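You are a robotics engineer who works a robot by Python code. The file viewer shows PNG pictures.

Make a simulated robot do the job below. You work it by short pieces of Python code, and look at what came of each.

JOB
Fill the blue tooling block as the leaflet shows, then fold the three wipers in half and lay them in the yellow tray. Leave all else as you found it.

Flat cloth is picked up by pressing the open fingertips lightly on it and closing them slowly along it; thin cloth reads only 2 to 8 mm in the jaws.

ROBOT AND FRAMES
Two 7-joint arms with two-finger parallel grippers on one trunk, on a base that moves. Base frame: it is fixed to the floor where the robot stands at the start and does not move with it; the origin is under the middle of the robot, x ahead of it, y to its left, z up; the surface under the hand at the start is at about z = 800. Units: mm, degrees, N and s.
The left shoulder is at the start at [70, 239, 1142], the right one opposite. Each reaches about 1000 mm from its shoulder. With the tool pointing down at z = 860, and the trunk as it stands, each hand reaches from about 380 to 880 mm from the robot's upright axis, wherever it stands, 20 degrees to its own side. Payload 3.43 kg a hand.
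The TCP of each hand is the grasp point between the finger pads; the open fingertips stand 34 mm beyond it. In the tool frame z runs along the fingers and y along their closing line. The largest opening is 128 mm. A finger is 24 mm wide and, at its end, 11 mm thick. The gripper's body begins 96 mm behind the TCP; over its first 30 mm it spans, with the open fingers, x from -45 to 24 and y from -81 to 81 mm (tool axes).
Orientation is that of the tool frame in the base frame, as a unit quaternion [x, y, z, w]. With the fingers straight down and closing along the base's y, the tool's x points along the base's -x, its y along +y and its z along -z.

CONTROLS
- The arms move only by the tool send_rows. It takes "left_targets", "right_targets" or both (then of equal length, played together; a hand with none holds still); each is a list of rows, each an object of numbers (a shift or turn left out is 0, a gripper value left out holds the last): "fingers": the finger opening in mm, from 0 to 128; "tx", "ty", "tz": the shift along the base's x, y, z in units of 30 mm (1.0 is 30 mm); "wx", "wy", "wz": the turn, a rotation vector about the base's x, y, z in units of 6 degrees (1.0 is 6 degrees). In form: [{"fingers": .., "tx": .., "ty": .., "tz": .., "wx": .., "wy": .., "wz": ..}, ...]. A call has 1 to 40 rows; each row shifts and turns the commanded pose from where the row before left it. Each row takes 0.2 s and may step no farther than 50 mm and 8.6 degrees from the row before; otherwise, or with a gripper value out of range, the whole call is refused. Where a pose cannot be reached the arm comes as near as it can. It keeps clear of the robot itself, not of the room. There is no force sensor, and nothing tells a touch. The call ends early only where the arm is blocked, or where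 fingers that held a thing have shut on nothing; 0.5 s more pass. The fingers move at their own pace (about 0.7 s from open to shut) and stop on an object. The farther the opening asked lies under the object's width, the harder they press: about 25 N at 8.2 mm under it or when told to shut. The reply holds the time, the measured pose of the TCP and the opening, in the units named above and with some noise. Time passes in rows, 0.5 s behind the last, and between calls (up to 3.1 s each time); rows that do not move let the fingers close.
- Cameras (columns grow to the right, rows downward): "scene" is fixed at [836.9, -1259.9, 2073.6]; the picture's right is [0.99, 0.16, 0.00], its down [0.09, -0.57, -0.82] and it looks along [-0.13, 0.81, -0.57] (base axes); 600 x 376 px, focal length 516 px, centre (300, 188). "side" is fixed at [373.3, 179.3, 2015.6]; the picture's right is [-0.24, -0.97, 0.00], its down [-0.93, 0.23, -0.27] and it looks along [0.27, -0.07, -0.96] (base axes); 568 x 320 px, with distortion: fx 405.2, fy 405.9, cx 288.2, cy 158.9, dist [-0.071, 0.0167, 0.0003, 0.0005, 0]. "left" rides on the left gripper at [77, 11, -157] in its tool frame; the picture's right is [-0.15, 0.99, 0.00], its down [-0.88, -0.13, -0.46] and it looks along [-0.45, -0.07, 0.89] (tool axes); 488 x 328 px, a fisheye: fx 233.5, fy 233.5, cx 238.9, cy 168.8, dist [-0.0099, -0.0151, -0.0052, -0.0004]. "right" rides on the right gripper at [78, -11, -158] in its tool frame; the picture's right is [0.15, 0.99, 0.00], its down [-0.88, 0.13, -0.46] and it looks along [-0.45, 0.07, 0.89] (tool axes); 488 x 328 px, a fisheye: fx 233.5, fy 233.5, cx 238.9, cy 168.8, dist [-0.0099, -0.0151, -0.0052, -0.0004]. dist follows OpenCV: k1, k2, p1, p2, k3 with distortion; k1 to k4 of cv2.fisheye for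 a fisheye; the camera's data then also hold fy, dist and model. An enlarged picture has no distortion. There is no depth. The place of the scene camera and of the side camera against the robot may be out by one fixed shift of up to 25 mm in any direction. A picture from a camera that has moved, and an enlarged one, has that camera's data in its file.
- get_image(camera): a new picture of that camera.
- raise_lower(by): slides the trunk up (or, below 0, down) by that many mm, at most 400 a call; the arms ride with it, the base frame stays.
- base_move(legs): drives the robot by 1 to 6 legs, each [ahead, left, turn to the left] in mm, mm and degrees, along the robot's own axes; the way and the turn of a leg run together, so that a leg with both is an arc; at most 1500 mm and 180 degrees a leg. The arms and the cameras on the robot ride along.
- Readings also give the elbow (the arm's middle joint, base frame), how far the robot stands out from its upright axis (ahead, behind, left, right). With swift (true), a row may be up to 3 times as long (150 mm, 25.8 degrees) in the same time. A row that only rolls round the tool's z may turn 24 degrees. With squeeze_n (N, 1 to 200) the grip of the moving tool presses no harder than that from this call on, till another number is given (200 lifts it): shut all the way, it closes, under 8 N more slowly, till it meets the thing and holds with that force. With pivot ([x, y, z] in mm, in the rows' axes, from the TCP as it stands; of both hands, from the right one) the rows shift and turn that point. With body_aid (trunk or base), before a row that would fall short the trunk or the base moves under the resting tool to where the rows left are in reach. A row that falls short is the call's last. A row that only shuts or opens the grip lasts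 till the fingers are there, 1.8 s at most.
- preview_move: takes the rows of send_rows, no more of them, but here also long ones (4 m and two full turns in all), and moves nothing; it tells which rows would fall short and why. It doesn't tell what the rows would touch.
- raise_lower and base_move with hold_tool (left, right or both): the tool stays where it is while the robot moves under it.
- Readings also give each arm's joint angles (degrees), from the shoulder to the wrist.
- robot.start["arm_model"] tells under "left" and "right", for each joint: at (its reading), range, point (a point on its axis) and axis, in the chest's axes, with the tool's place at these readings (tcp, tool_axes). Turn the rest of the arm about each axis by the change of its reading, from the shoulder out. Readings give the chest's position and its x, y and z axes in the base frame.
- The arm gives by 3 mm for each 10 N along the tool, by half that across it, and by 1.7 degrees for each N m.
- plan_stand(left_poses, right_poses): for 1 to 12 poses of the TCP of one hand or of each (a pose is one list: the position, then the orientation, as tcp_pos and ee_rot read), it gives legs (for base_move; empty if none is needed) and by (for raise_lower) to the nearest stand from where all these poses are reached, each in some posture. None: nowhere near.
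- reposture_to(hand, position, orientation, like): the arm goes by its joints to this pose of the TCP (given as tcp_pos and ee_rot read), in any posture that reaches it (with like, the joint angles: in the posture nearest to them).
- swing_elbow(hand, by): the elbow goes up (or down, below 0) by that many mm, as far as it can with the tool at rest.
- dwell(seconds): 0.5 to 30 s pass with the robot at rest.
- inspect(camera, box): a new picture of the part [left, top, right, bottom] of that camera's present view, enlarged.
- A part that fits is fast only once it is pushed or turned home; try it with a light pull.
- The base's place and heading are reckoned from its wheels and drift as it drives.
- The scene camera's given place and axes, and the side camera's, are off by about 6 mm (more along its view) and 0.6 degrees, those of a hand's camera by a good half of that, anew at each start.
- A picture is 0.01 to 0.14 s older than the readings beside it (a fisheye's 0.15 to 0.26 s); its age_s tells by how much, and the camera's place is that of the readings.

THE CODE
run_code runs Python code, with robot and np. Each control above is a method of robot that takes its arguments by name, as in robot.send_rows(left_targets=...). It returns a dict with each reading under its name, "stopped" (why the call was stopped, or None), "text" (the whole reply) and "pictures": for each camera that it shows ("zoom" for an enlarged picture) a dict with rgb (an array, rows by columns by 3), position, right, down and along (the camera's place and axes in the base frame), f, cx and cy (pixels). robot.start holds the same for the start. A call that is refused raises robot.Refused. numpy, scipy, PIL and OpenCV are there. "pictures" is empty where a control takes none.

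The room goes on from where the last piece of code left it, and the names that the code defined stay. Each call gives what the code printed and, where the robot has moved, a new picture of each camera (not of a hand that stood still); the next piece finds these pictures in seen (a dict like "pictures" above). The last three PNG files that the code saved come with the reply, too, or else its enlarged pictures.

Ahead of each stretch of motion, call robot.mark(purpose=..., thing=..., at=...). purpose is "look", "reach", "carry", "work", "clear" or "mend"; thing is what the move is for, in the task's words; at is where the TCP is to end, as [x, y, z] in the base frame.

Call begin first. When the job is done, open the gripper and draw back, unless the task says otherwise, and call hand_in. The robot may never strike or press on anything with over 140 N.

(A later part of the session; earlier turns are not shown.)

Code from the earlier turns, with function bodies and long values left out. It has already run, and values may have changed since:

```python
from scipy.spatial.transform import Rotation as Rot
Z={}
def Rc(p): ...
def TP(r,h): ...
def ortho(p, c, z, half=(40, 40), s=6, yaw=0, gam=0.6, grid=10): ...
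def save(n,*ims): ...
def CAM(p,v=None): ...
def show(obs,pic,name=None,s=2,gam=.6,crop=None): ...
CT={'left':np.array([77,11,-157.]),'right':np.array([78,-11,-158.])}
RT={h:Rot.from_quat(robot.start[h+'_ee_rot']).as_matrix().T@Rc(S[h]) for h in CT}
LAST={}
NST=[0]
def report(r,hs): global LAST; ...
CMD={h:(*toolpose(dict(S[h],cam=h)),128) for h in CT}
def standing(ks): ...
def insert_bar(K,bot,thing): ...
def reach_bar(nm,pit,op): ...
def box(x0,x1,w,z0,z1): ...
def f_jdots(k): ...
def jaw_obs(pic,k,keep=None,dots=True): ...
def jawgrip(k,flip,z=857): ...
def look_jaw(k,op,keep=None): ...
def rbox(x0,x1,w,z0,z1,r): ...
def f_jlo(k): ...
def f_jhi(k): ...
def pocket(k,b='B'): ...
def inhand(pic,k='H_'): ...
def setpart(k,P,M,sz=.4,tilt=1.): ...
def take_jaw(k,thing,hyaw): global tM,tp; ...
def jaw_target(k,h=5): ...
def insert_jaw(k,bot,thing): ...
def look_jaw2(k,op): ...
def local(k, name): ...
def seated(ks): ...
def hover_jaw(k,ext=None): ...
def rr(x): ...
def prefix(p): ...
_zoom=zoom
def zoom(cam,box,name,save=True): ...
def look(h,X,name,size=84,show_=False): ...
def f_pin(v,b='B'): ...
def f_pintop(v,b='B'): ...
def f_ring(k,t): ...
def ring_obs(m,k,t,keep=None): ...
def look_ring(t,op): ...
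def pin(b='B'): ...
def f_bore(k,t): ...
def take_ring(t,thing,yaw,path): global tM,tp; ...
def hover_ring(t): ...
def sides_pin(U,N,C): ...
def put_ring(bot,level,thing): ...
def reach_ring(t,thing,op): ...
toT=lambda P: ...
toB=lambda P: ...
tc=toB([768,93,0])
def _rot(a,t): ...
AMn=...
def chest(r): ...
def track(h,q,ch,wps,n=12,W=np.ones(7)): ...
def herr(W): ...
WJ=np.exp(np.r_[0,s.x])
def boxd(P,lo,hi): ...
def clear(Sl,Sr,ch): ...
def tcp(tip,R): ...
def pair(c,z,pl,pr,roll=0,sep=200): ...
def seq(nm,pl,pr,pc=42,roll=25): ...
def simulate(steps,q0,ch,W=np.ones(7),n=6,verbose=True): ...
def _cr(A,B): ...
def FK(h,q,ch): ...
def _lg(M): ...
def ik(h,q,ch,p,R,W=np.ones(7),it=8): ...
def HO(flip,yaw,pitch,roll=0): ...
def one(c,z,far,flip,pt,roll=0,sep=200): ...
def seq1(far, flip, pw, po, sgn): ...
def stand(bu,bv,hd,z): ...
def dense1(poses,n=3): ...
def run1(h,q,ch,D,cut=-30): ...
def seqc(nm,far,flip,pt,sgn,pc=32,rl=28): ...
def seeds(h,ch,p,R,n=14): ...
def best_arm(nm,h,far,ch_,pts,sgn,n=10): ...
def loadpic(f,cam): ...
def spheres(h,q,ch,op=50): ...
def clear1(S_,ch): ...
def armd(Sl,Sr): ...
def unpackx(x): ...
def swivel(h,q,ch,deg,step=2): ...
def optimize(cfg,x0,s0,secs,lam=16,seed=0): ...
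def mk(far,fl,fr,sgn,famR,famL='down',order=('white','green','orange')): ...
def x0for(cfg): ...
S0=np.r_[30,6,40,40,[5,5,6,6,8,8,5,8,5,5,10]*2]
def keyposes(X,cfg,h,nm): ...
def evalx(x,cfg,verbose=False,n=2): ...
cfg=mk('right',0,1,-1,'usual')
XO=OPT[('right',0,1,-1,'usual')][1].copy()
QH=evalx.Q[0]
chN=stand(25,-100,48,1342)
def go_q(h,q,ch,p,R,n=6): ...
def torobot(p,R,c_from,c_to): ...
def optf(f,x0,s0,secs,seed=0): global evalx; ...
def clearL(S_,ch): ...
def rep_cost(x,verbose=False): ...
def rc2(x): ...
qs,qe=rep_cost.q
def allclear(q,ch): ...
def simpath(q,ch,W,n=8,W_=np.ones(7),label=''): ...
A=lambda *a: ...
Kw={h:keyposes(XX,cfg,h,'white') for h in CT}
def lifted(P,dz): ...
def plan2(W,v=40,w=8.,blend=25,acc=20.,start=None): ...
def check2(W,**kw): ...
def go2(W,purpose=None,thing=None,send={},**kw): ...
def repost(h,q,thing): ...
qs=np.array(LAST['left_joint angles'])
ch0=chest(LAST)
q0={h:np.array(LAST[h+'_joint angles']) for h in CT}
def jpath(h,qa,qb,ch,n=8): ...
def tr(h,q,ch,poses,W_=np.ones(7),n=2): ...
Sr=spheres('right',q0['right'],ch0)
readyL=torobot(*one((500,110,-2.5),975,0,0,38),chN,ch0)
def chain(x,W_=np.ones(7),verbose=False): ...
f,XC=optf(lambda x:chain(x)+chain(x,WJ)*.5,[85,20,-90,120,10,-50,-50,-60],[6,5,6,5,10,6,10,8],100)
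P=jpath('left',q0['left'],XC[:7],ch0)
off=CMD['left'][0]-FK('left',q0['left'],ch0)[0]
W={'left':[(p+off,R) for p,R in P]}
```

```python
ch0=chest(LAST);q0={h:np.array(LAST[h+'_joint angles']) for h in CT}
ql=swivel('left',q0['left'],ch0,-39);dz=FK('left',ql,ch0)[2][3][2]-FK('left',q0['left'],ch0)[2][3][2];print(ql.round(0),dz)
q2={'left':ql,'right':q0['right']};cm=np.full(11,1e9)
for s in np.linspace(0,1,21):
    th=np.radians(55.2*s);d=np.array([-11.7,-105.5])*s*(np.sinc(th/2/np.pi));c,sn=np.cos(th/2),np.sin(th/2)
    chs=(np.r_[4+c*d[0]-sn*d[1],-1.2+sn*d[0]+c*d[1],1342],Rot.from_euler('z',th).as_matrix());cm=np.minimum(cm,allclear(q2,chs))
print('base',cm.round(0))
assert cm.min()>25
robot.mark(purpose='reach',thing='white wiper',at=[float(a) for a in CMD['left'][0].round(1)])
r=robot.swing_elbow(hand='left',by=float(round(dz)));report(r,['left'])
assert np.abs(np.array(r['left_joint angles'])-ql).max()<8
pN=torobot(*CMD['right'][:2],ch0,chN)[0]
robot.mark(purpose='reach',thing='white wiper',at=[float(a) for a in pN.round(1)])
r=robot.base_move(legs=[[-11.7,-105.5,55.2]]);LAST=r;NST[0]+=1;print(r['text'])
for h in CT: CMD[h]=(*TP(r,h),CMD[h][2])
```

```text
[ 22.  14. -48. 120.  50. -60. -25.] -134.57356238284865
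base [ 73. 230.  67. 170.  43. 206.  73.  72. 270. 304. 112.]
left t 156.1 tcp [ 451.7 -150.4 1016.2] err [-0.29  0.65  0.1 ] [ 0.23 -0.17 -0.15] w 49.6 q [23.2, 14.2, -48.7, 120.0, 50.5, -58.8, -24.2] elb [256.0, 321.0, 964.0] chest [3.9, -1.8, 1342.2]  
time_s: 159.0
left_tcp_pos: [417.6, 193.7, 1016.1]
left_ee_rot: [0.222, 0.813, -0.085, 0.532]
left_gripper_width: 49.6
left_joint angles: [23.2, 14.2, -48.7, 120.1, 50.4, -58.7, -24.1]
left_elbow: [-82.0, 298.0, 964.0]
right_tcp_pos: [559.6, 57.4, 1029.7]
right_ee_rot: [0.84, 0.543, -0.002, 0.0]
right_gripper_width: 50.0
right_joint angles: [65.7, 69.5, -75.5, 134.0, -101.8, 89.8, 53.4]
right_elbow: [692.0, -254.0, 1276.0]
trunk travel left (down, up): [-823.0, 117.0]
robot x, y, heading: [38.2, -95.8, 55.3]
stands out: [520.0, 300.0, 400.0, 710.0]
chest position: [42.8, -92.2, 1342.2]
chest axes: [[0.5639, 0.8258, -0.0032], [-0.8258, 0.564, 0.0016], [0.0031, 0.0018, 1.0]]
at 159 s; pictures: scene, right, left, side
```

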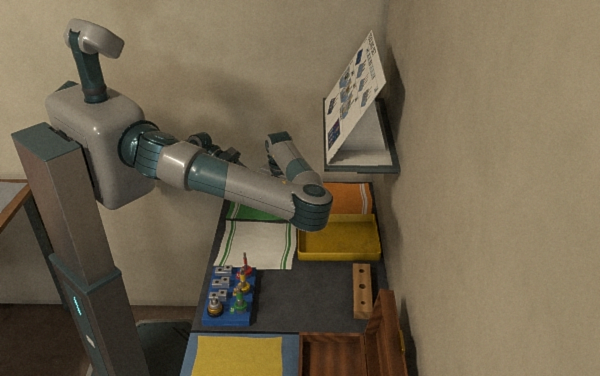

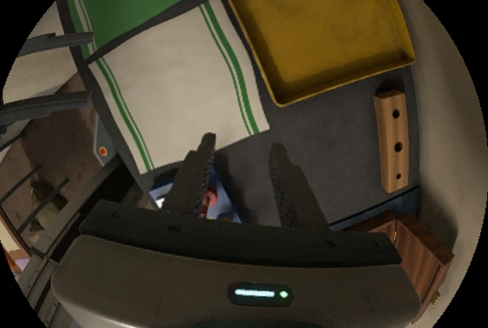

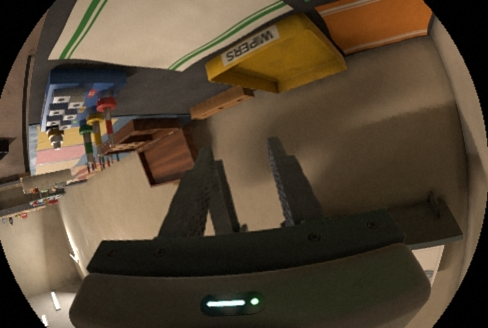

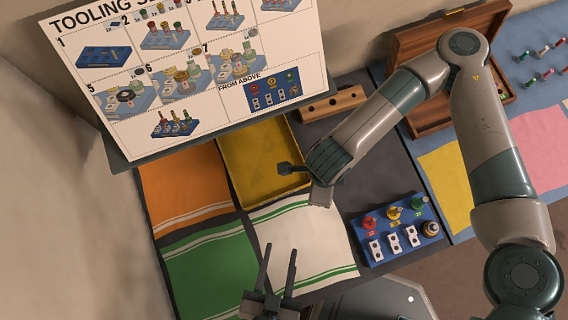

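```python
def handpic(h,box,name,show_=True):
    q=zoom(h,box,name,show_);p,R=TP(LAST,h)
    if h=='right': print('told-readings',q['position']-(p+R@CT[h]),np.degrees(_lg(Rc(q)@(R@RT[h]).T)));q['position']=p+R@CT[h];q['right'],q['down'],q['along']=(R@RT[h]).T
    return q
handpic('right',[70,0,430,210],'r_w0');handpic('left',[330,150,488,290],'l_br');zoom('side',[130,110,380,320],'s_cl3')
```

```text
told-readings [-0.13  0.22 -0.05] [-0.1  -0.08  0.04]
at 159 s; pictures: r_w0.png, l_br.png, s_cl3.png
```

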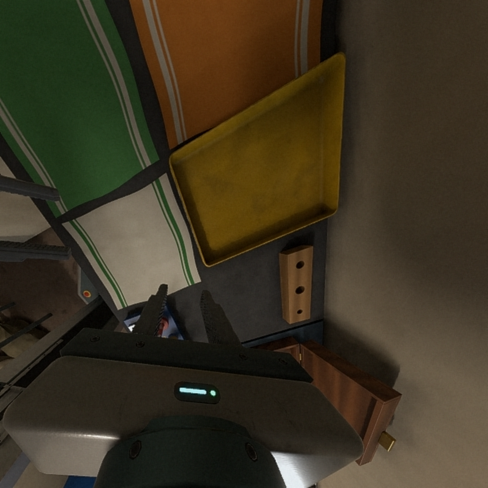

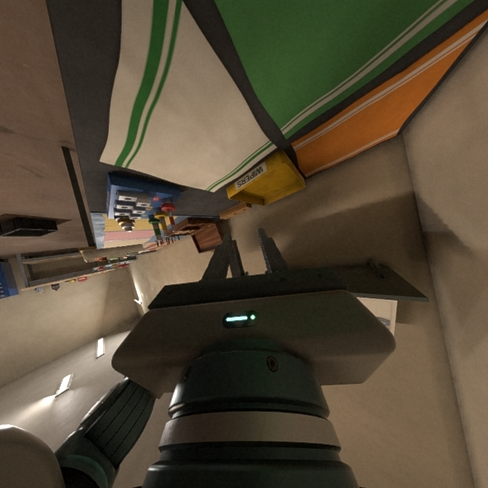

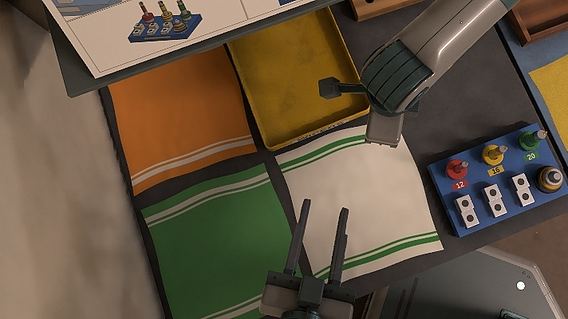

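```python
zoom('right',[70,0,290,190],'r_w1',False);zoom('right',[220,0,420,200],'r_w2',False);zoom('left',[385,165,470,250],'l_br2',False)
save('o1',ortho(CAM(Z['r_w1']),toB([460,64,0]),801,(170,160),3,7.3,grid=20),ortho(CAM(Z['s_cl3']),toB([460,64,0]),801,(170,160),3,7.3,grid=20))
save('o2',ortho(CAM(Z['r_w2']),tc,834,(165,125),3,8.4),ortho(CAM(Z['s_cl3']),tc,834,(165,125),3,8.4))
show([],'l_br2','o3',s=1)
```

```text
at 159 s; pictures: o1.png, o2.png, o3.png
```

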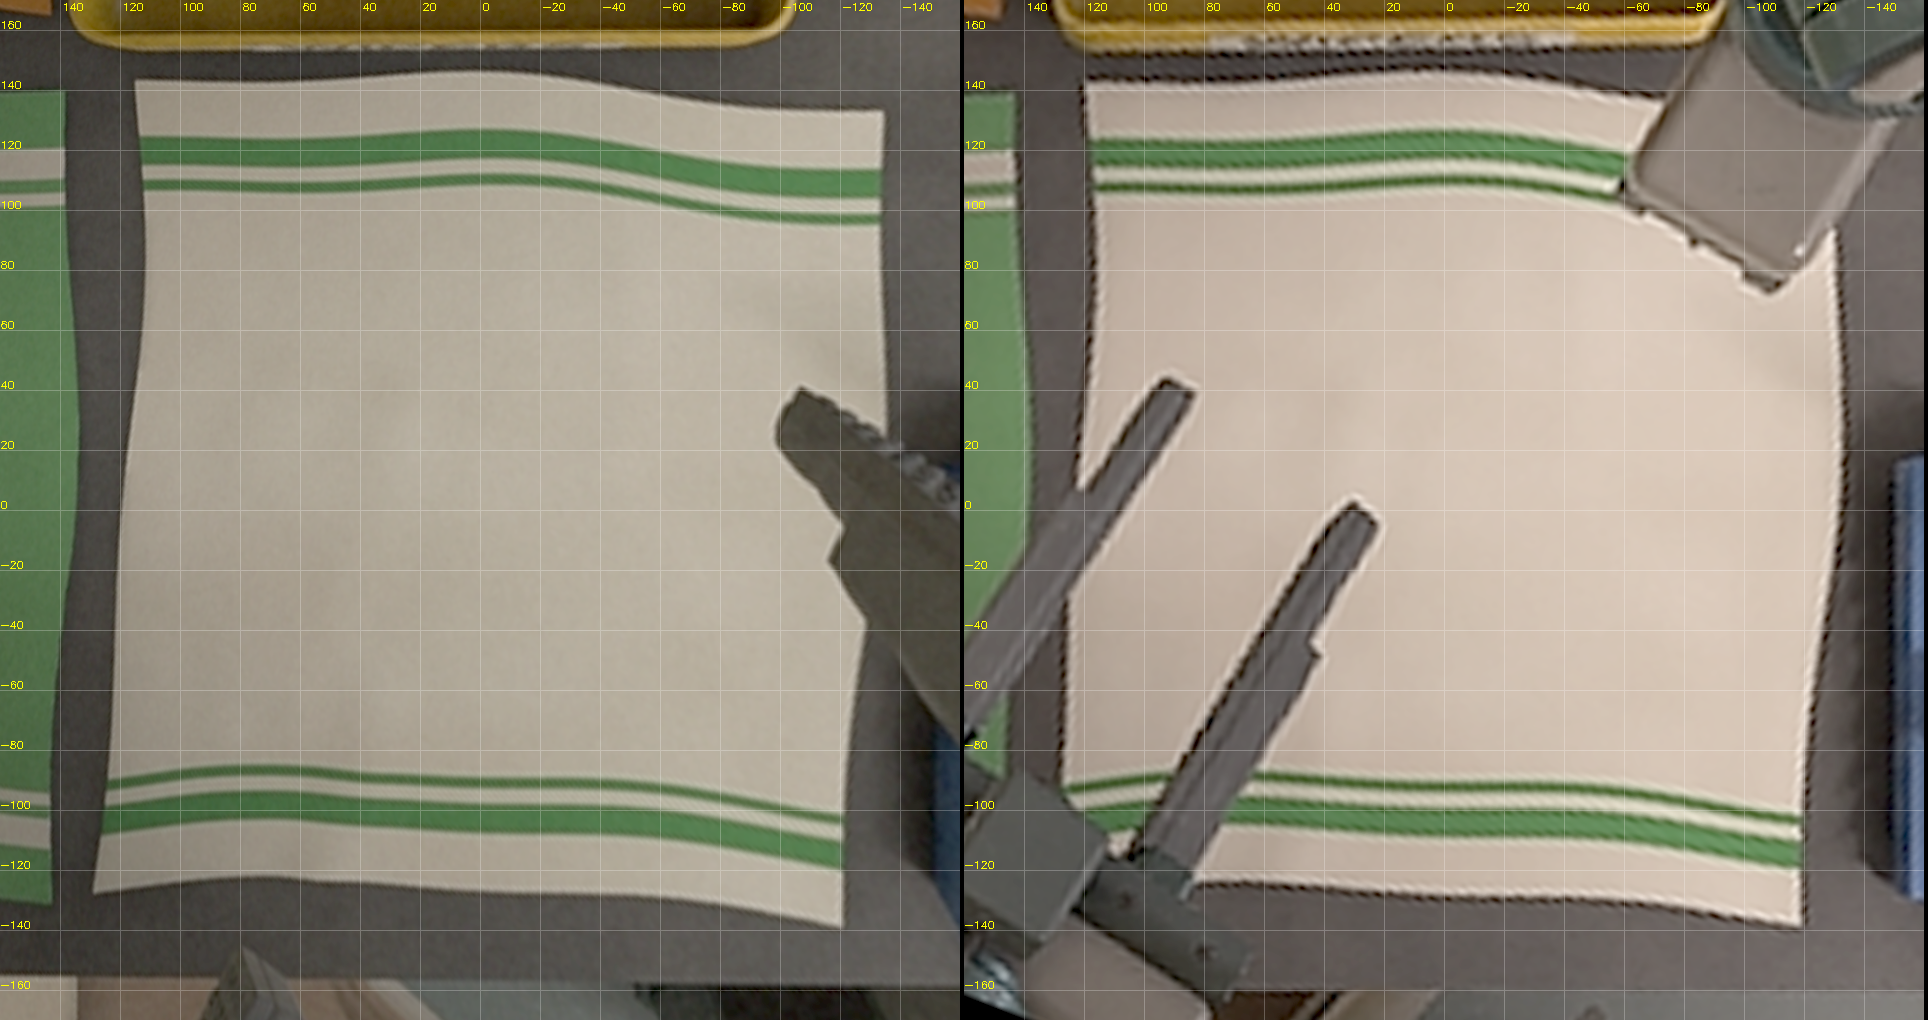

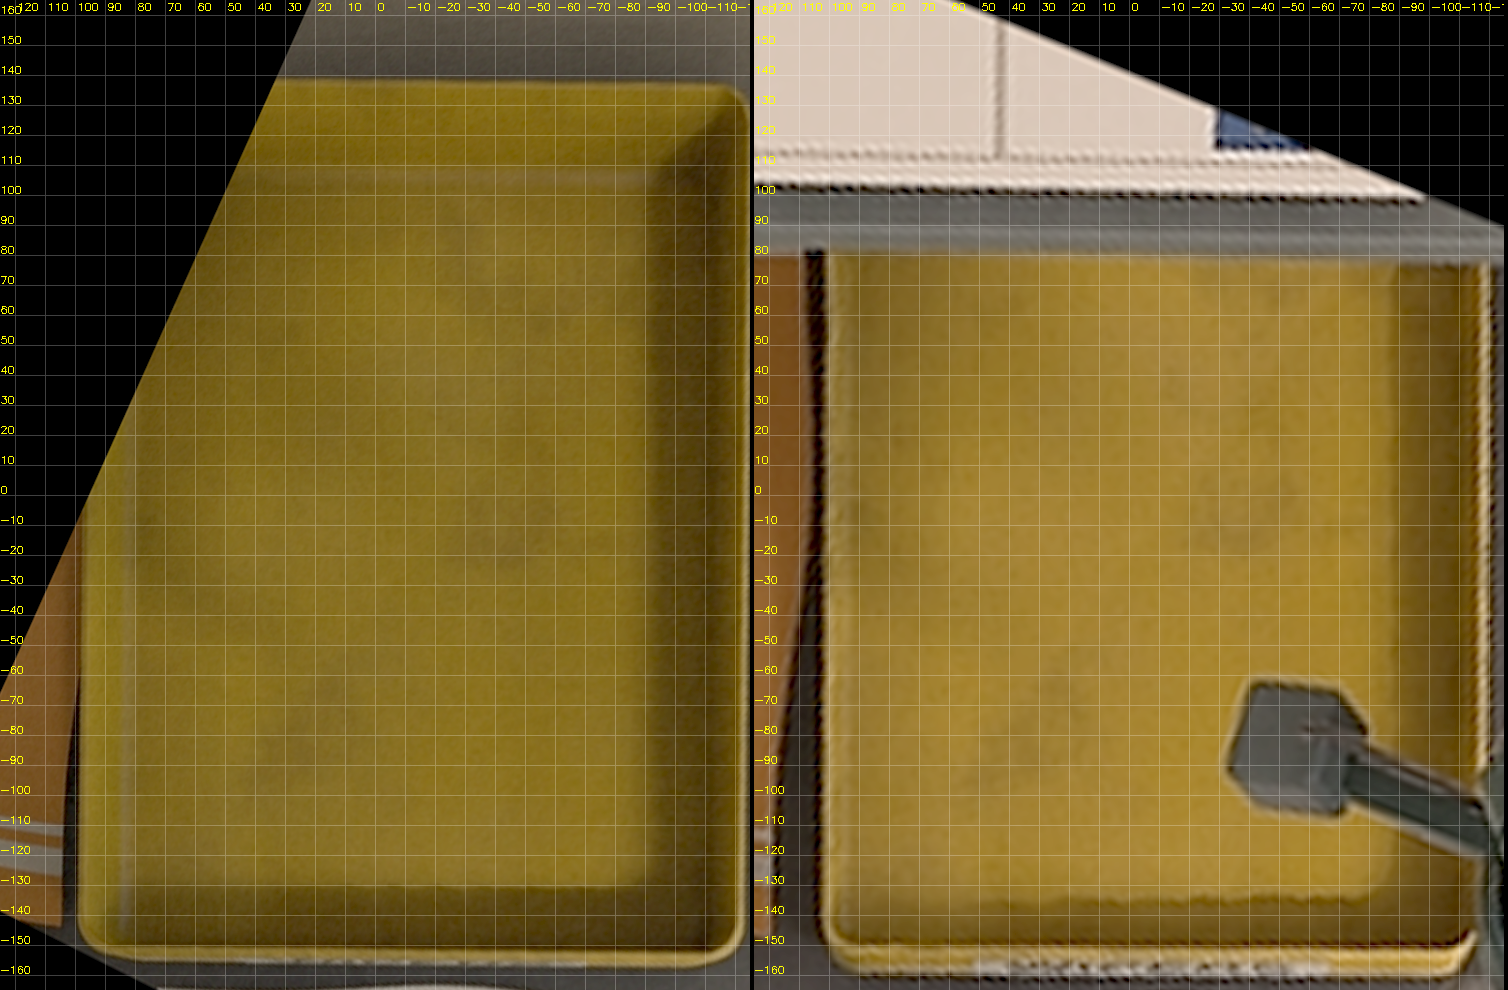

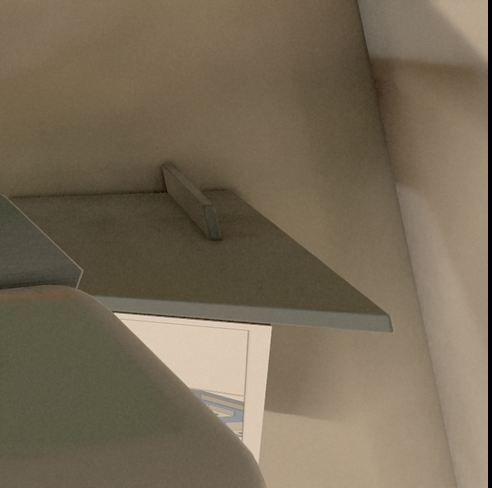

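```python
CL={'white':(464,60.5,-2.9),'green':(465,331,-1.),'orange':(762,329,-1.3)};TR=(759,80,.5)
def keyposes(X,cfg,h,nm):
    a=X[h];far=cfg['far']==h;fl=cfg['flip'][h];c=CL[nm];o=nm=='orange';pp=a['po' if o else 'pw']
    return [one(c,855,far,fl,pp),one(c,803,far,fl,pp),one(c,940,far,fl,a['lo' if o else 'lw'],a['ro' if o else 'rw']),one((TR[0],TR[1]-50,TR[2]),952,far,fl,a['pv'],a['rv']),one((TR[0],TR[1]+47,TR[2]),826,far,fl,a['pl'],a['rl']),one((TR[0]-3,TR[1]+65,TR[2]),872,far,fl,(a['pl']+a['pv'])/2,a['rl'])]
chA=chest(LAST);qA={h:np.array(LAST[h+'_joint angles']) for h in CT}
def evalx(x,cfg,verbose=False,n=2):
    X=unpackx(x);cost=0;q={h:swivel(h,qA[h],chA,X[h]['sw'],8) if abs(X[h]['sw'])>3 else qA[h] for h in CT};last={h:FK(h,q[h],chA)[:2] for h in CT};evalx.Q=[]
    for nm in cfg['order']:
        ch=(np.r_[chA[0][:2],X['z2'] if nm=='orange' else chA[0][2]],chA[1]);K={h:keyposes(X,cfg,h,nm) for h in CT}
        D={h:(dense1([last[h],K[h][0]],4)[:-1]+dense1(K[h],n)) if nm=='white' else dense1([last[h]]+K[h],n) for h in CT};last={h:K[h][-1] for h in CT}
        for i in range(len(D['left'])):
            Sp={};row=[]
            for h in CT:
                q[h],e=ik(h,q[h],ch,*D[h][i],it=10);rg=AMn[h]['rg'];jm=np.minimum(q[h]-rg[:,0],rg[:,1]-q[h]);Sp[h]=spheres(h,q[h],ch);c=clear1(Sp[h],ch)
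                cost+=min(e,300)*3*(e>.4)+(np.maximum(np.array([50,40,40,40,22])-c,0)**2).sum()/60+(np.maximum(np.array([5,5,5,3,7,6,8])-jm,0)**2).sum()/5+max(33-q[h][3],0)**2/20+max(25-abs(q[h][5]),0)**2/20
                row+=[c.round(0),round(e),q[h].round(0)]
            evalx.Q.append(dict(q));d=armd(Sp['left'],Sp['right']);cost+=max(48-d,0)**2/100
            if verbose and i%n==0: print(nm[0],i//n,round(d),*row)
    for h in CT:
        a=X[h];cost+=max(abs(a['pw'])-12,0)**2/25+max(abs(a['po'])-20,0)**2/30+((a['pl']-a['pw'])**2+(a['pl']-a['po'])**2)/80+((a['pv']-a['pl'])**2+(a['lw']-a['pw'])**2+(a['lo']-a['po'])**2)/150+(a['rw']**2+a['ro']**2+a['rv']**2)/600+max(24-cfg['sgn']*a['rl'],0)**2/20+max(abs(a['rl'])-35,0)**2/10+(8 if abs(a['sw'])>3 else 0)
    return cost+abs(chA[0][2]-X['z2'])/25
x=XO.copy();x[14]=0;x[25]=0;print(evalx(x,cfg))
s0=S0*.35;s0[[0,1,2,14,25]]=1e-6
(f,xa),_=optimize(cfg,x,s0,120,lam=12,seed=3);print(f,unpackx(xa.round(0)));evalx(xa,cfg,True)
```

```text
209.79304257262027
69.0263167662715 {'bv': np.float64(-100.0), 'hd': np.float64(48.0), 'z1': np.float64(1342.0), 'z2': np.float64(1284.0), 'left': {'pw': np.float64(17.0), 'po': np.float64(30.0), 'lw': np.float64(30.0), 'lo': np.float64(33.0), 'rw': np.float64(-7.0), 'ro': np.float64(-4.0), 'pv': np.float64(53.0), 'rv': np.float64(-35.0), 'pl': np.float64(37.0), 'rl': np.float64(-30.0), 'sw': np.float64(0.0)}, 'right': {'pw': np.float64(13.0), 'po': np.float64(31.0), 'lw': np.float64(3.0), 'lo': np.float64(38.0), 'rw': np.float64(40.0), 'ro': np.float64(33.0), 'pv': np.float64(49.0), 'rv': np.float64(-6.0), 'pl': np.float64(28.0), 'rl': np.float64(-37.0), 'sw': np.float64(-0.0)}}
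w 0 112 [ 96. 290. 206. 172.  46.] 0 [ 23.  14. -49. 120.  50. -59. -24.] [202.  63. 135. 270. 302.] 0 [  66.   70.  -76.  134. -102.   90.   53.]
w 1 121 [157. 351. 157. 127.  26.] 0 [ 19.   7. -55. 126.  24. -87.   2.] [200.  64. 131. 255. 228.] 0 [  58.   62.  -79.  131. -119.   88.   89.]
w 2 84 [227. 373. 110. 100.  20.] 0 [  15.   -3.  -62.  119.    9. -111.   17.] [213.  80. 114. 251. 150.] 0 [  51.   52.  -80.  123. -132.   92.  122.]
w 3 84 [226. 391.  93. 122.  14.] 0 [  13.   -0.  -64.  113.    8. -102.   16.] [223. 103.  97. 262.  98.] 0 [  47.   50.  -82.  118. -137.   87.  121.]
w 4 156 [221. 368. 129.  75.  18.] 0 [  14.   -1.  -57.  133.   14. -110.   18.] [242. 110.  95. 250. 175.] 0 [  37.   79.  -72.  136. -148.   39.  127.]
w 5 48 [289. 186. 158. 123.  66.] 0 [ 19. -21. -43.  86.  25. -59.  14.] [131.  20. 249. 370. 177.] 0 [  56.   59.  -78.  105. -159.   90.   97.]
w 6 60 [183. 234. 237. 148.  58.] 0 [ 33. -16. -41.  60.  42. -60.  -2.] [ 61.  64. 196. 287.  53.] 0 [  62.   18.  -84.   35. -144.   90.   65.]
w 7 47 [178. 233. 247. 150.  81.] 0 [ 29. -13. -39.  72.  39. -59.   2.] [100.  36. 207. 305.  88.] 0 [  64.   24.  -88.   54. -150.   97.   72.]
g 0 47 [178. 233. 247. 150.  81.] 0 [ 29. -13. -39.  72.  39. -59.   2.] [100.  36. 207. 305.  88.] 0 [  64.   24.  -88.   54. -150.   97.   72.]
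g 1 84 [ 53. 372. 363. 219.  73.] 0 [ 30.  17. -45. 109.  34. -98.   5.] [ 63.  99. 155. 266. 150.] 0 [  55.   16.  -67.   79. -137.   97.  103.]
g 2 84 [ 59. 394. 357. 220.  62.] 0 [ 27.  17. -46. 104.  32. -91.   2.] [ 63. 122. 135. 255.  98.] 0 [  53.   15.  -69.   74. -140.   91.  102.]
g 3 156 [ 41. 368. 394. 220.  77.] 0 [ 28.  20. -35. 119.  45. -95.   6.] [115. 104. 131. 297. 166.] 0 [  42.   37.  -54.  108. -138.   65.  107.]
g 4 47 [275. 186. 158. 128.  66.] 0 [ 20. -19. -45.  86.  25. -58.  17.] [131.  30. 235. 365. 177.] 0 [  49.   58.  -68.  105. -162.   91.   93.]
g 5 58 [183. 234. 237. 152.  58.] 0 [ 34. -15. -44.  60.  44. -59.  -0.] [ 61.  72. 185. 281.  53.] 0 [  60.   18.  -76.   35. -151.   91.   63.]
g 6 44 [178. 233. 247. 154.  83.] 0 [ 31. -12. -42.  72.  41. -57.   4.] [100.  49. 189. 297.  88.] 0 [  61.   24.  -79.   54. -157.   98.   69.]
o 0 43 [178. 233. 247. 157.  34.] 0 [ 33. -12. -42.  79.  39. -64.  10.] [100.  54. 170. 315.  88.] 0 [  64.   27.  -78.   62. -155.  105.   67.]
o 1 45 [ 60. 167. 376. 207. 124.] 0 [ 52.  -9. -48.  60.  34. -72.  -3.] [ 64.  30. 192. 296. 119.] 0 [  66.   16.  -64.   41. -150.   76.   76.]
o 2 45 [ 60. 201. 363. 199.  87.] 0 [ 50. -10. -49.  54.  33. -65.  -6.] [ 64.  70. 184. 281.  67.] 0 [  65.   12.  -64.   31. -151.   68.   75.]
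o 3 58 [ 50. 129. 399. 221. 147.] 0 [ 56.  -8. -44.  67.  39. -80.  -0.] [ 93.  39. 157. 326. 164.] 0 [  57.   35.  -57.   80. -158.   66.  103.]
o 4 47 [250. 187. 158. 131.  21.] 0 [ 25. -19. -47.  92.  25. -64.  25.] [131.  39. 214. 369. 177.] 0 [  54.   60.  -67.  109. -158.   96.   90.]
o 5 56 [172. 236. 237. 160.  52.] 0 [ 37. -13. -46.  68.  44. -64.   8.] [ 61.  69. 162. 304.  53.] 0 [  63.   24.  -76.   48. -149.  100.   64.]
o 6 44 [166. 233. 247. 162.  36.] 0 [ 34. -11. -44.  79.  40. -63.  12.] [100.  52. 172. 316.  88.] 0 [  64.   27.  -79.   62. -154.  105.   68.]
at 159 s; pictures: none, as the robot has not moved
```

```python
_e2=evalx
def ev3(x):
    X=unpackx(x);l,r_=X['left'],X['right'];return _e2(x,cfg)+((l['rw']-r_['rw'])**2+(l['rv']-r_['rv'])**2+(l['rl']-r_['rl'])**2+.5*(l['ro']-r_['ro'])**2)/150
x=XO.copy();x[14]=0;x[25]=-24;x[3]=1275
s0=S0*.35;s0[[0,1,2,14]]=1e-6
f,xb=optf(ev3,x,s0,150,5);print(f,ev3(xa),{k:(v if np.isscalar(v) else {a:float(b) for a,b in v.items()}) for k,v in unpackx(xb.round(0)).items()});_e2(xb,cfg,True)
```

```text
65.67540744583654 94.38203838871796 {'bv': np.float64(-100.0), 'hd': np.float64(48.0), 'z1': np.float64(1342.0), 'z2': np.float64(1281.0), 'left': {'pw': 17.0, 'po': 29.0, 'lw': 31.0, 'lo': 33.0, 'rw': -6.0, 'ro': 29.0, 'pv': 53.0, 'rv': -22.0, 'pl': 30.0, 'rl': -23.0, 'sw': 0.0}, 'right': {'pw': 15.0, 'po': 31.0, 'lw': 15.0, 'lo': 33.0, 'rw': 3.0, 'ro': 47.0, 'pv': 47.0, 'rv': -1.0, 'pl': 26.0, 'rl': -29.0, 'sw': -8.0}}
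w 0 112 [ 96. 290. 206. 172.  46.] 0 [ 23.  14. -49. 120.  50. -59. -24.] [212.  66. 135. 270. 302.] 0 [  49.   67.  -55.  134. -103.   98.   52.]
w 1 120 [157. 351. 157. 127.  26.] 0 [ 19.   7. -55. 126.  24. -87.   2.] [220.  83. 130. 251. 227.] 0 [  42.   59.  -59.  132. -122.   98.   85.]
w 2 80 [227. 372. 110. 100.  20.] 0 [  15.   -3.  -62.  119.    9. -111.   17.] [247. 126. 112. 245. 147.] 0 [  36.   48.  -61.  124. -139.  102.  114.]
w 3 80 [225. 391.  93. 122.  14.] 0 [  13.   -0.  -64.  113.    8. -102.   16.] [259. 152.  95. 256.  95.] 0 [  33.   47.  -64.  118. -144.   96.  113.]
w 4 113 [220. 369. 129.  73.  18.] 0 [  14.   -1.  -58.  133.   13. -110.   18.] [230.  94. 144. 232. 207.] 0 [  41.   50.  -56.  133. -132.  109.  117.]
w 5 45 [280. 175. 151. 124.  70.] 0 [ 21. -20. -50.  88.  13. -62.  17.] [124.  27. 230. 367. 183.] 0 [  45.   59.  -62.  106. -161.   87.   94.]
w 6 61 [199. 198. 232. 148.  79.] 0 [ 37. -18. -44.  58.  36. -66.   2.] [ 51.  52. 181. 295.  73.] 0 [  59.   24.  -70.   46. -149.   91.   66.]
w 7 50 [194. 219. 238. 151.  90.] 0 [ 32. -14. -43.  73.  33. -62.   5.] [ 92.  38. 188. 306. 107.] 0 [  59.   28.  -74.   61. -155.   97.   72.]
g 0 50 [194. 219. 238. 151.  90.] 0 [ 32. -14. -43.  73.  33. -62.   5.] [ 92.  38. 188. 306. 107.] 0 [  59.   28.  -74.   61. -155.   97.   72.]
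g 1 80 [ 53. 372. 363. 219.  73.] 0 [ 30.  17. -45. 109.  34. -98.   5.] [ 63. 134. 126. 248. 147.] 0 [  51.   14.  -59.   80. -146.  101.   99.]
g 2 80 [ 59. 393. 357. 220.  62.] 0 [ 27.  17. -47. 103.  32. -91.   2.] [ 63. 154. 108. 239.  95.] 0 [  48.   13.  -61.   74. -148.   95.   98.]
g 3 113 [ 41. 368. 394. 219.  77.] 0 [ 28.  20. -36. 119.  44. -95.   6.] [ 71. 101. 153. 264. 189.] 0 [  54.   16.  -56.   89. -143.  109.  101.]
g 4 45 [269. 175. 151. 128.  70.] 0 [ 22. -19. -51.  88.  14. -61.  20.] [124.  28. 222. 365. 183.] 0 [  43.   59.  -59.  106. -161.   88.   92.]
g 5 60 [192. 198. 232. 152.  79.] 0 [ 38. -18. -47.  58.  38. -65.   3.] [ 51.  56. 177. 293.  73.] 0 [  58.   24.  -68.   46. -151.   92.   65.]
g 6 49 [183. 219. 238. 155.  92.] 0 [ 33. -12. -46.  73.  34. -61.   7.] [ 92.  43. 182. 304. 107.] 0 [  58.   28.  -71.   61. -157.   97.   71.]
o 0 48 [174. 219. 238. 159.  42.] 0 [ 35. -13. -45.  80.  33. -69.  12.] [ 92.  57. 162. 320. 107.] 0 [  61.   30.  -70.   68. -155.  104.   69.]
o 1 44 [ 60. 163. 374. 208. 126.] 0 [ 53.  -9. -48.  59.  34. -73.  -3.] [ 64.  28. 186. 293. 120.] 0 [  66.   15.  -60.   42. -152.   77.   75.]
o 2 44 [ 60. 197. 360. 200.  89.] 0 [ 50. -10. -48.  53.  33. -66.  -6.] [ 64.  68. 180. 280.  68.] 0 [  64.   12.  -60.   32. -153.   69.   74.]
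o 3 56 [ 89. 146. 326. 212. 130.] 0 [ 55.  -8. -61.  77.  11. -82.   6.] [ 78.  49. 122. 319. 135.] 0 [  48.   37.  -46.   83. -157.   54.  103.]
o 4 44 [236. 175. 151. 134.  29.] 0 [ 29. -18. -54.  93.  16. -68.  28.] [124.  28. 197. 370. 183.] 0 [  47.   60.  -57.  111. -157.   93.   89.]
o 5 56 [169. 200. 232. 164.  74.] 0 [ 41. -16. -50.  66.  40. -71.  11.] [ 51.  69. 152. 311.  73.] 0 [  60.   28.  -66.   56. -150.  100.   65.]
o 6 48 [157. 219. 238. 166.  47.] 0 [ 37. -11. -48.  80.  36. -67.  15.] [ 92.  58. 161. 320. 107.] 0 [  61.   30.  -70.   68. -156.  104.   69.]
at 159 s; pictures: none, as the robot has not moved
```

```python
evalx=_e2;XX=unpackx(xb)
qr=swivel('right',qA['right'],chA,XX['right']['sw'],8);dz=FK('right',qr,chA)[2][3][2]-FK('right',qA['right'],chA)[2][3][2];print(qr.round(0),dz)
robot.mark(purpose='reach',thing='white wiper',at=[float(a) for a in CMD['right'][0].round(1)])
r=robot.swing_elbow(hand='right',by=float(round(dz)));report(r,['right'])
def both(c,z,pl,pr,rl=0,rr=0,f=None,v=None,sep=200,dzl=0,dzr=0):
    return {'left':(*one(c,z+dzl,0,0,pl,rl,sep),f,v),'right':(*one(c,z+dzr,1,1,pr,rr,sep),f,v)}
def path(*ws): return {h:[w[h] for w in ws] for h in CT}
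c=CL['white']
W=path(both((c[0]+6,c[1]+8,c[2]),875,20,14),both(c,822,17,15,v=22))
if check2(W,blend=25): go2(W,'reach','white wiper',blend=25)
```

```text
[  49.   67.  -55.  134. -103.   98.   52.] -46.61392709520419
right t 160.2 tcp [ 559.4   57.  1029.9] err [-0.2 -0.4  0.2] [ 0.1   0.06 -0.1 ] w 50.0 q [51.4, 67.3, -57.9, 134.0, -103.0, 96.6, 51.8] elb [683.0, -257.0, 1236.0] chest [42.5, -92.5, 1341.7]  
13 rows L [ 98. 295.  96. 103.  16.] R [210.  64.  98. 250. 114.] arms 78 err 0.1 jm 5 11 q [  14.   -1.  -63.  115.    8. -106.   16.] [  36.   48.  -65.  121. -142.   97.  115.]
13 rows L [ 98. 295.  96. 103.  15.] R [210.  64.  98. 250. 114.] arms 78 err 0.1 jm 4 11 q [  13.   -2.  -62.  115.    8. -106.   15.] [  37.   48.  -67.  121. -142.   97.  116.]
every row is in reach
left t 164.0 tcp [343.2 110.3 855. ] err [ 0.41 -0.22  0.01] [-0.18 -0.16 -0.02] w 49.6 q [13.6, -1.2, -63.2, 115.6, 8.2, -105.6, 16.5] elb [-23.0, 172.0, 930.0] chest [42.3, -92.9, 1341.7]  
right t 164.0 tcp [542.5 125.3 855.1] err [-0.85 -0.65 -0.22] [-0.12  0.05 -0.02] w 50.0 q [34.4, 47.5, -63.9, 121.4, -142.8, 98.5, 114.5] elb [626.0, -184.0, 1094.0] chest [42.3, -92.9, 1341.7]
at 164 s; pictures: scene, right, left, side
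```

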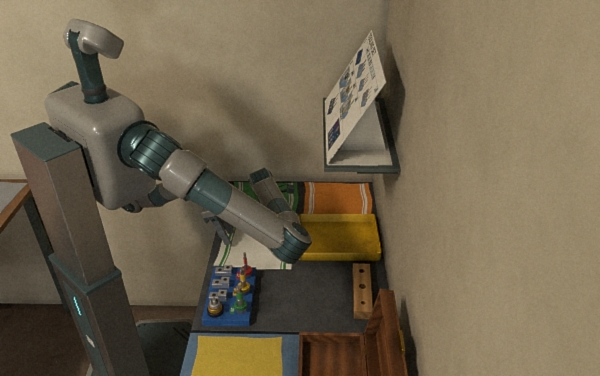

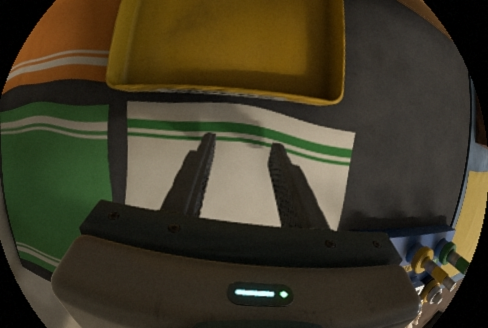

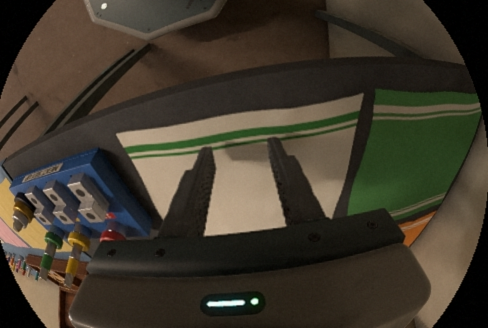

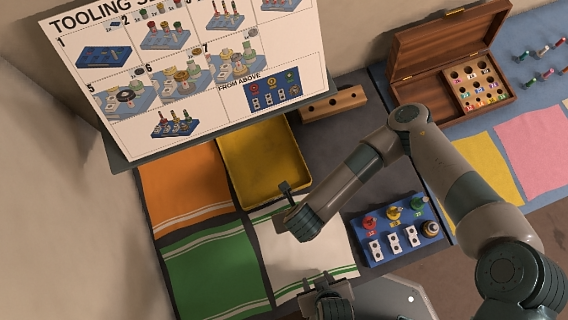

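```python
def hp(h,name=None,box=None):
    q=robot.get_image(camera=h)['pictures'][h] if box is None else _zoom(h,box,name,False)
    q['cam']=h;q['fixed']=True;p,R=TP(LAST,h);q['position']=p+R@CT[h];q['right'],q['down'],q['along']=(R@RT[h]).T
    if name: Z[name]=q
    return CAM(q)
def tipT(h): p,R=TP(LAST,h);return toT(p+34.5*R[:,2])
def centring(c,name='o1'):
    ims=[]
    for h,s in(('left',-1),('right',1)):
        d=np.array([np.cos(np.radians(c[2])),np.sin(np.radians(c[2]))])*100*s;ims.append(ortho(hp(h,'t_'+h,[90,60,390,230]),toB([c[0]+d[0],c[1]+d[1],0]),801,(60,150),3,7.3+c[2],grid=20));print(h,tipT(h))
    save(name,np.vstack(ims[::-1]))
centring(c)
L_,R_=XX['left'],XX['right']
def tray(dv,z,pl,pr,rl,rr,f=None,v=None,du=0,sep=200): return both((TR[0]+du,TR[1]+dv,TR[2]),z,pl,pr,rl,rr,f,v,sep)
W=path(both(c,803,17,15),both(c,940,30,15,-4,2),tray(-50,952,53,47,-22,-2),tray(47,826,30,26,-23,-28),tray(65,872,41,36,-23,-28))
check2(W)
```

```text
left [364.58  65.17 822.03]
right [562.9   54.83 821.77]
19 rows L [194. 183.  94.  76.  14.] R [ 60.  29.  96. 238.  87.] arms 43 err 0.2 jm 4 4 q [ 32. -14. -43.  72.  33. -63.   5.] [  59.   28.  -74.   61. -154.   96.   72.]
19 rows L [194. 183.  94.  76.  14.] R [ 60.  31.  96. 238.  87.] arms 43 err 0.3 jm 3 4 q [ 30. -16. -39.  72.  31. -64.   2.] [  57.   27.  -68.   61. -160.   97.   69.]
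every row is in reach
at 164 s; pictures: scene, side, o1.png
```

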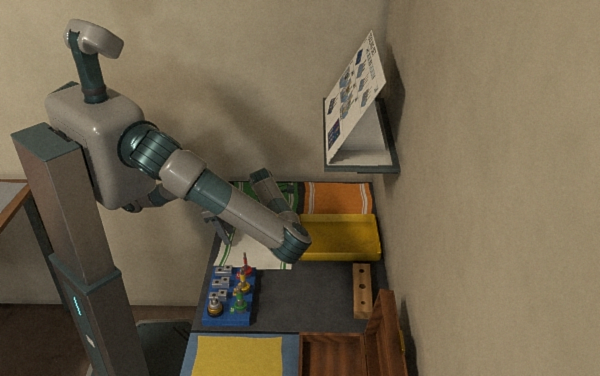

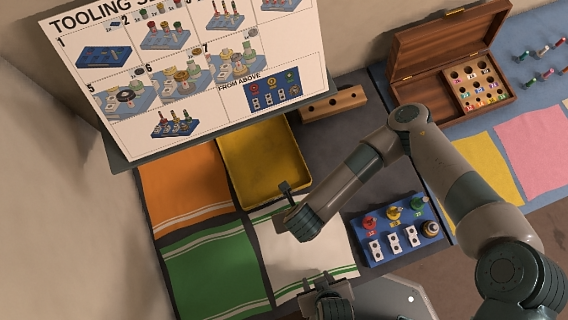

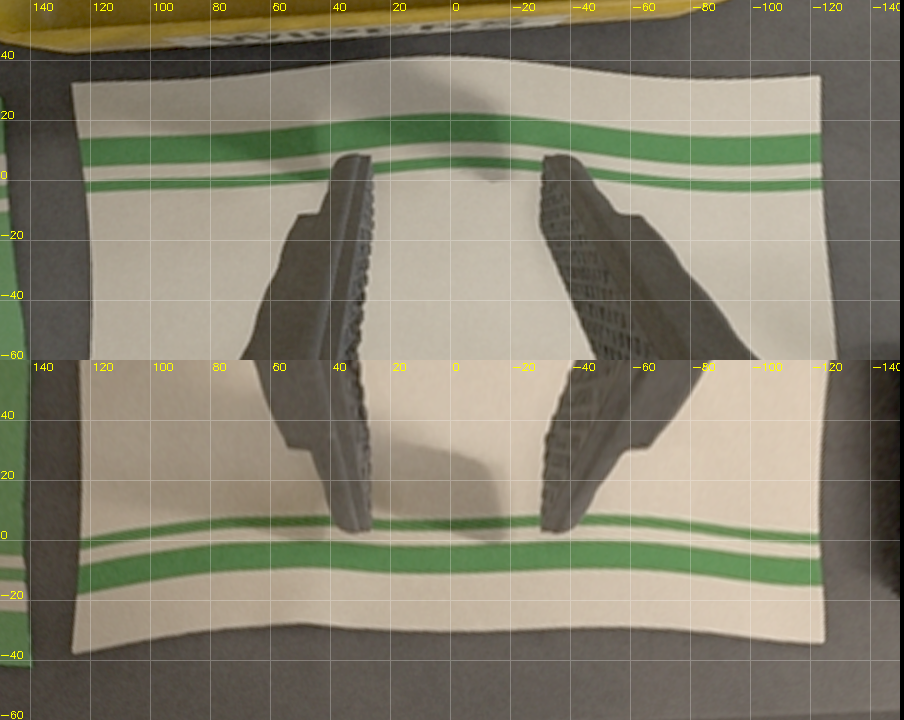

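```python
def lowcorner(h):
    p,R=TP(LAST,h);w=LAST[h+'_gripper_width']/2;return min((p+R@[x,s*y,34.5])[2] for x in(-11.5,11.5) for s in(-1,1) for y in(w,w+9))
go2(path(both(c,808,17,15,v=12),both(c,801.8,17,15,v=5)),'reach','white wiper',blend=1)
print([lowcorner(h) for h in CT],[tipT(h) for h in CT])
```

```text
left t 164.9 tcp [343.2 110.5 838. ] err [ 0.41 -0.02  3.21] [-0.07 -0.15 -0.01] w 49.6 q [13.0, -0.4, -63.6, 113.6, 7.7, -102.6, 16.2] elb [-31.0, 171.0, 928.0] chest [41.4, -93.5, 1342.0]  
right t 164.9 tcp [543.2 125.1 837.1] err [-0.15 -0.85  1.98] [-0.1   0.05 -0.14] w 50.0 q [33.1, 47.1, -64.5, 119.2, -144.5, 96.3, 113.9] elb [621.0, -186.0, 1088.0] chest [41.4, -93.5, 1342.0]  
[np.float64(801.5941863186553), np.float64(800.7438613467472)] [array([364.62,  65.43, 805.03]), array([563.57,  54.54, 803.77])]
at 165 s; pictures: scene, right, left, side
```

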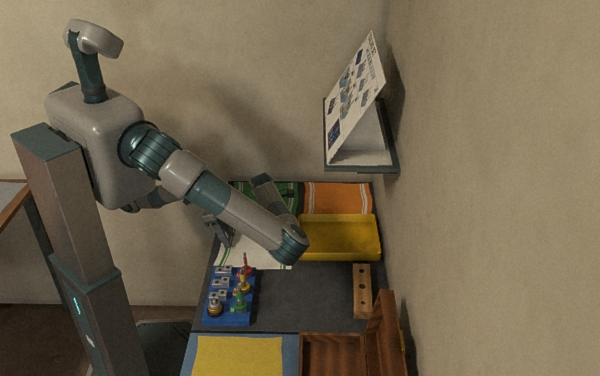

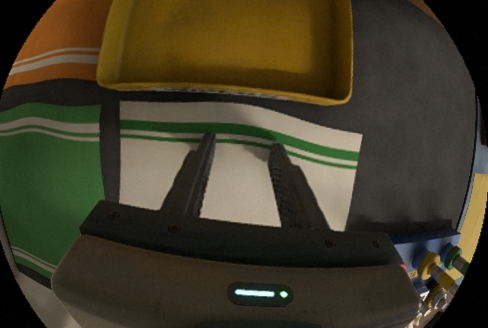

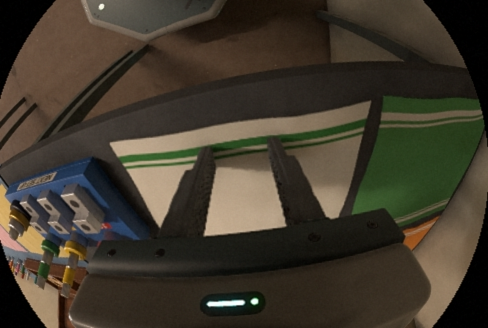

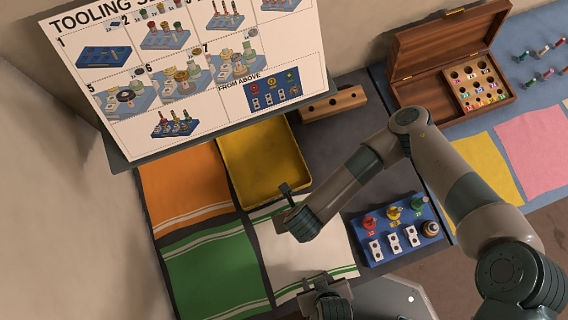

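```python
def pinch(thing,ease=None,steps=(44,38,32,26,20,14,0)):
    ease=ease or {};rows={h:[{'fingers':float(f)} for f in steps] for h in CT}
    for h,d in ease.items(): rows[h][0]['tz']=d/30;CMD[h]=(CMD[h][0]+[0,0,d],*CMD[h][1:])
    robot.mark(purpose='reach',thing=thing,at=[round(float(a),1) for a in CMD['right'][0]])
    r=robot.send_rows(left_targets=rows['left'],right_targets=rows['right'])
    for h in CT: CMD[h]=(*CMD[h][:2],0)
    report(r,list(CT));return r
pinch('white wiper',{'left':1.2})
hp('left','t1',[150,70,330,220]);hp('right','t2',[150,70,330,220]);save('o1',show([],'t1',s=1),show([],'t2',s=1))
```

```text
left t 166.7 tcp [343.6 110.7 838. ] err [0.81 0.18 2.01] [ 0.08 -0.15 -0.22] w 2.2 q [13.0, -0.4, -63.7, 113.6, 7.6, -102.6, 16.2] elb [-30.0, 172.0, 928.0] chest [41.5, -93.5, 1341.8]  
right t 166.7 tcp [543.  125.5 837. ] err [-0.35 -0.45  1.88] [ 0.14  0.06 -0.22] w 8.5 q [33.0, 47.1, -64.3, 119.2, -144.6, 96.2, 114.1] elb [621.0, -187.0, 1087.0] chest [41.5, -93.5, 1341.8]
at 167 s; pictures: scene, right, left, side, o1.png
```

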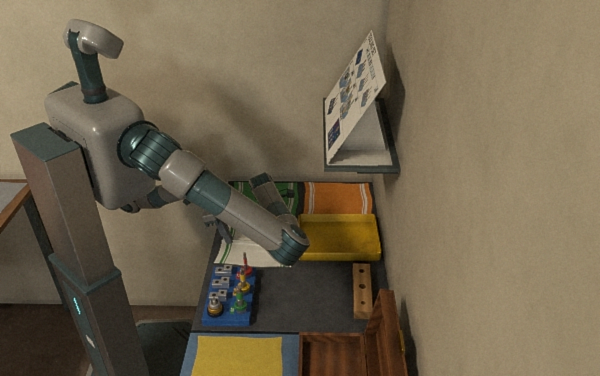

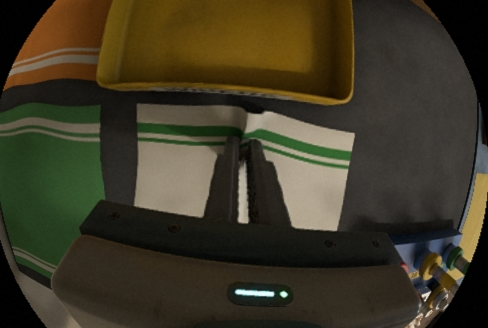

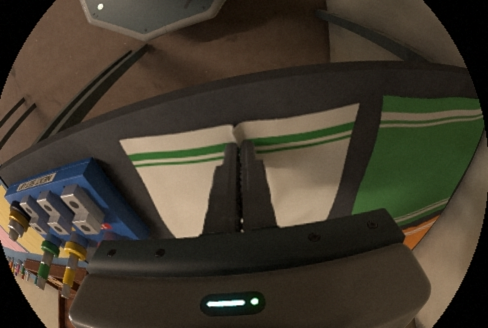

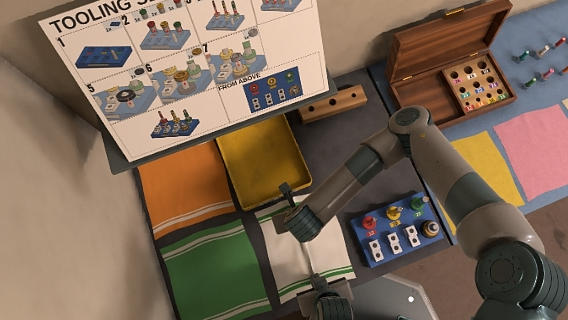

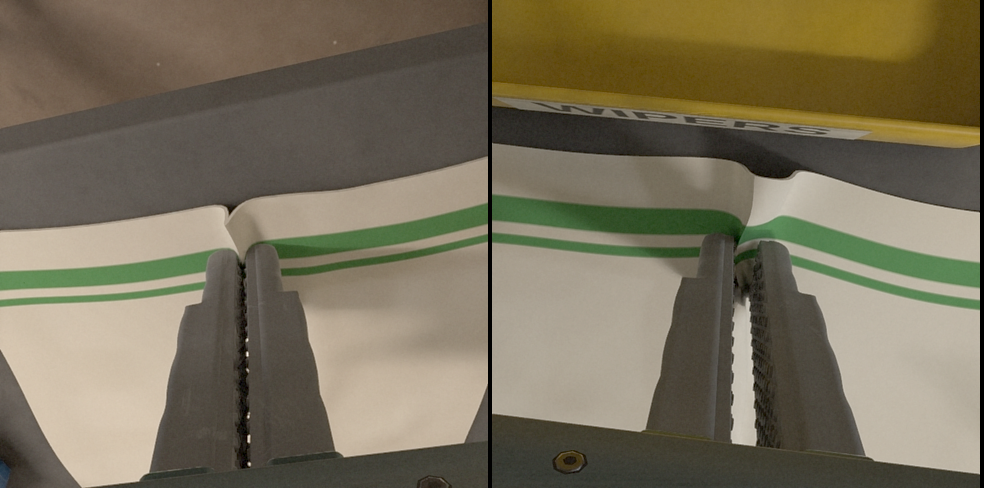

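```python
go2(path(both(c,835,20,15,-1,0,v=12)),'work','white wiper')
hp('left','t1',[110,50,370,240]);hp('right','t2',[110,50,370,240]);save('o1',show([],'t1',s=1),show([],'t2',s=1));zoom('side',[235,180,375,310],'t3')
```

```text
left t 168.0 tcp [341.9 110.5 868.6] err [ 0.86 -0.45  1.19] [ 0.12  0.21 -0.13] w 2.2 q [13.2, -0.4, -62.8, 118.5, 8.2, -105.0, 16.5] elb [-30.0, 173.0, 929.0] chest [42.2, -92.9, 1341.7]  
right t 168.0 tcp [542.9 125.1 868.3] err [-0.45 -0.85 -0.02] [ 0.14  0.17 -0.22] w 8.1 q [34.7, 47.9, -62.7, 122.8, -141.7, 99.9, 114.6] elb [628.0, -185.0, 1097.0] chest [42.2, -92.9, 1341.7]
at 168 s; pictures: scene, right, left, side, o1.png, t3.png
```

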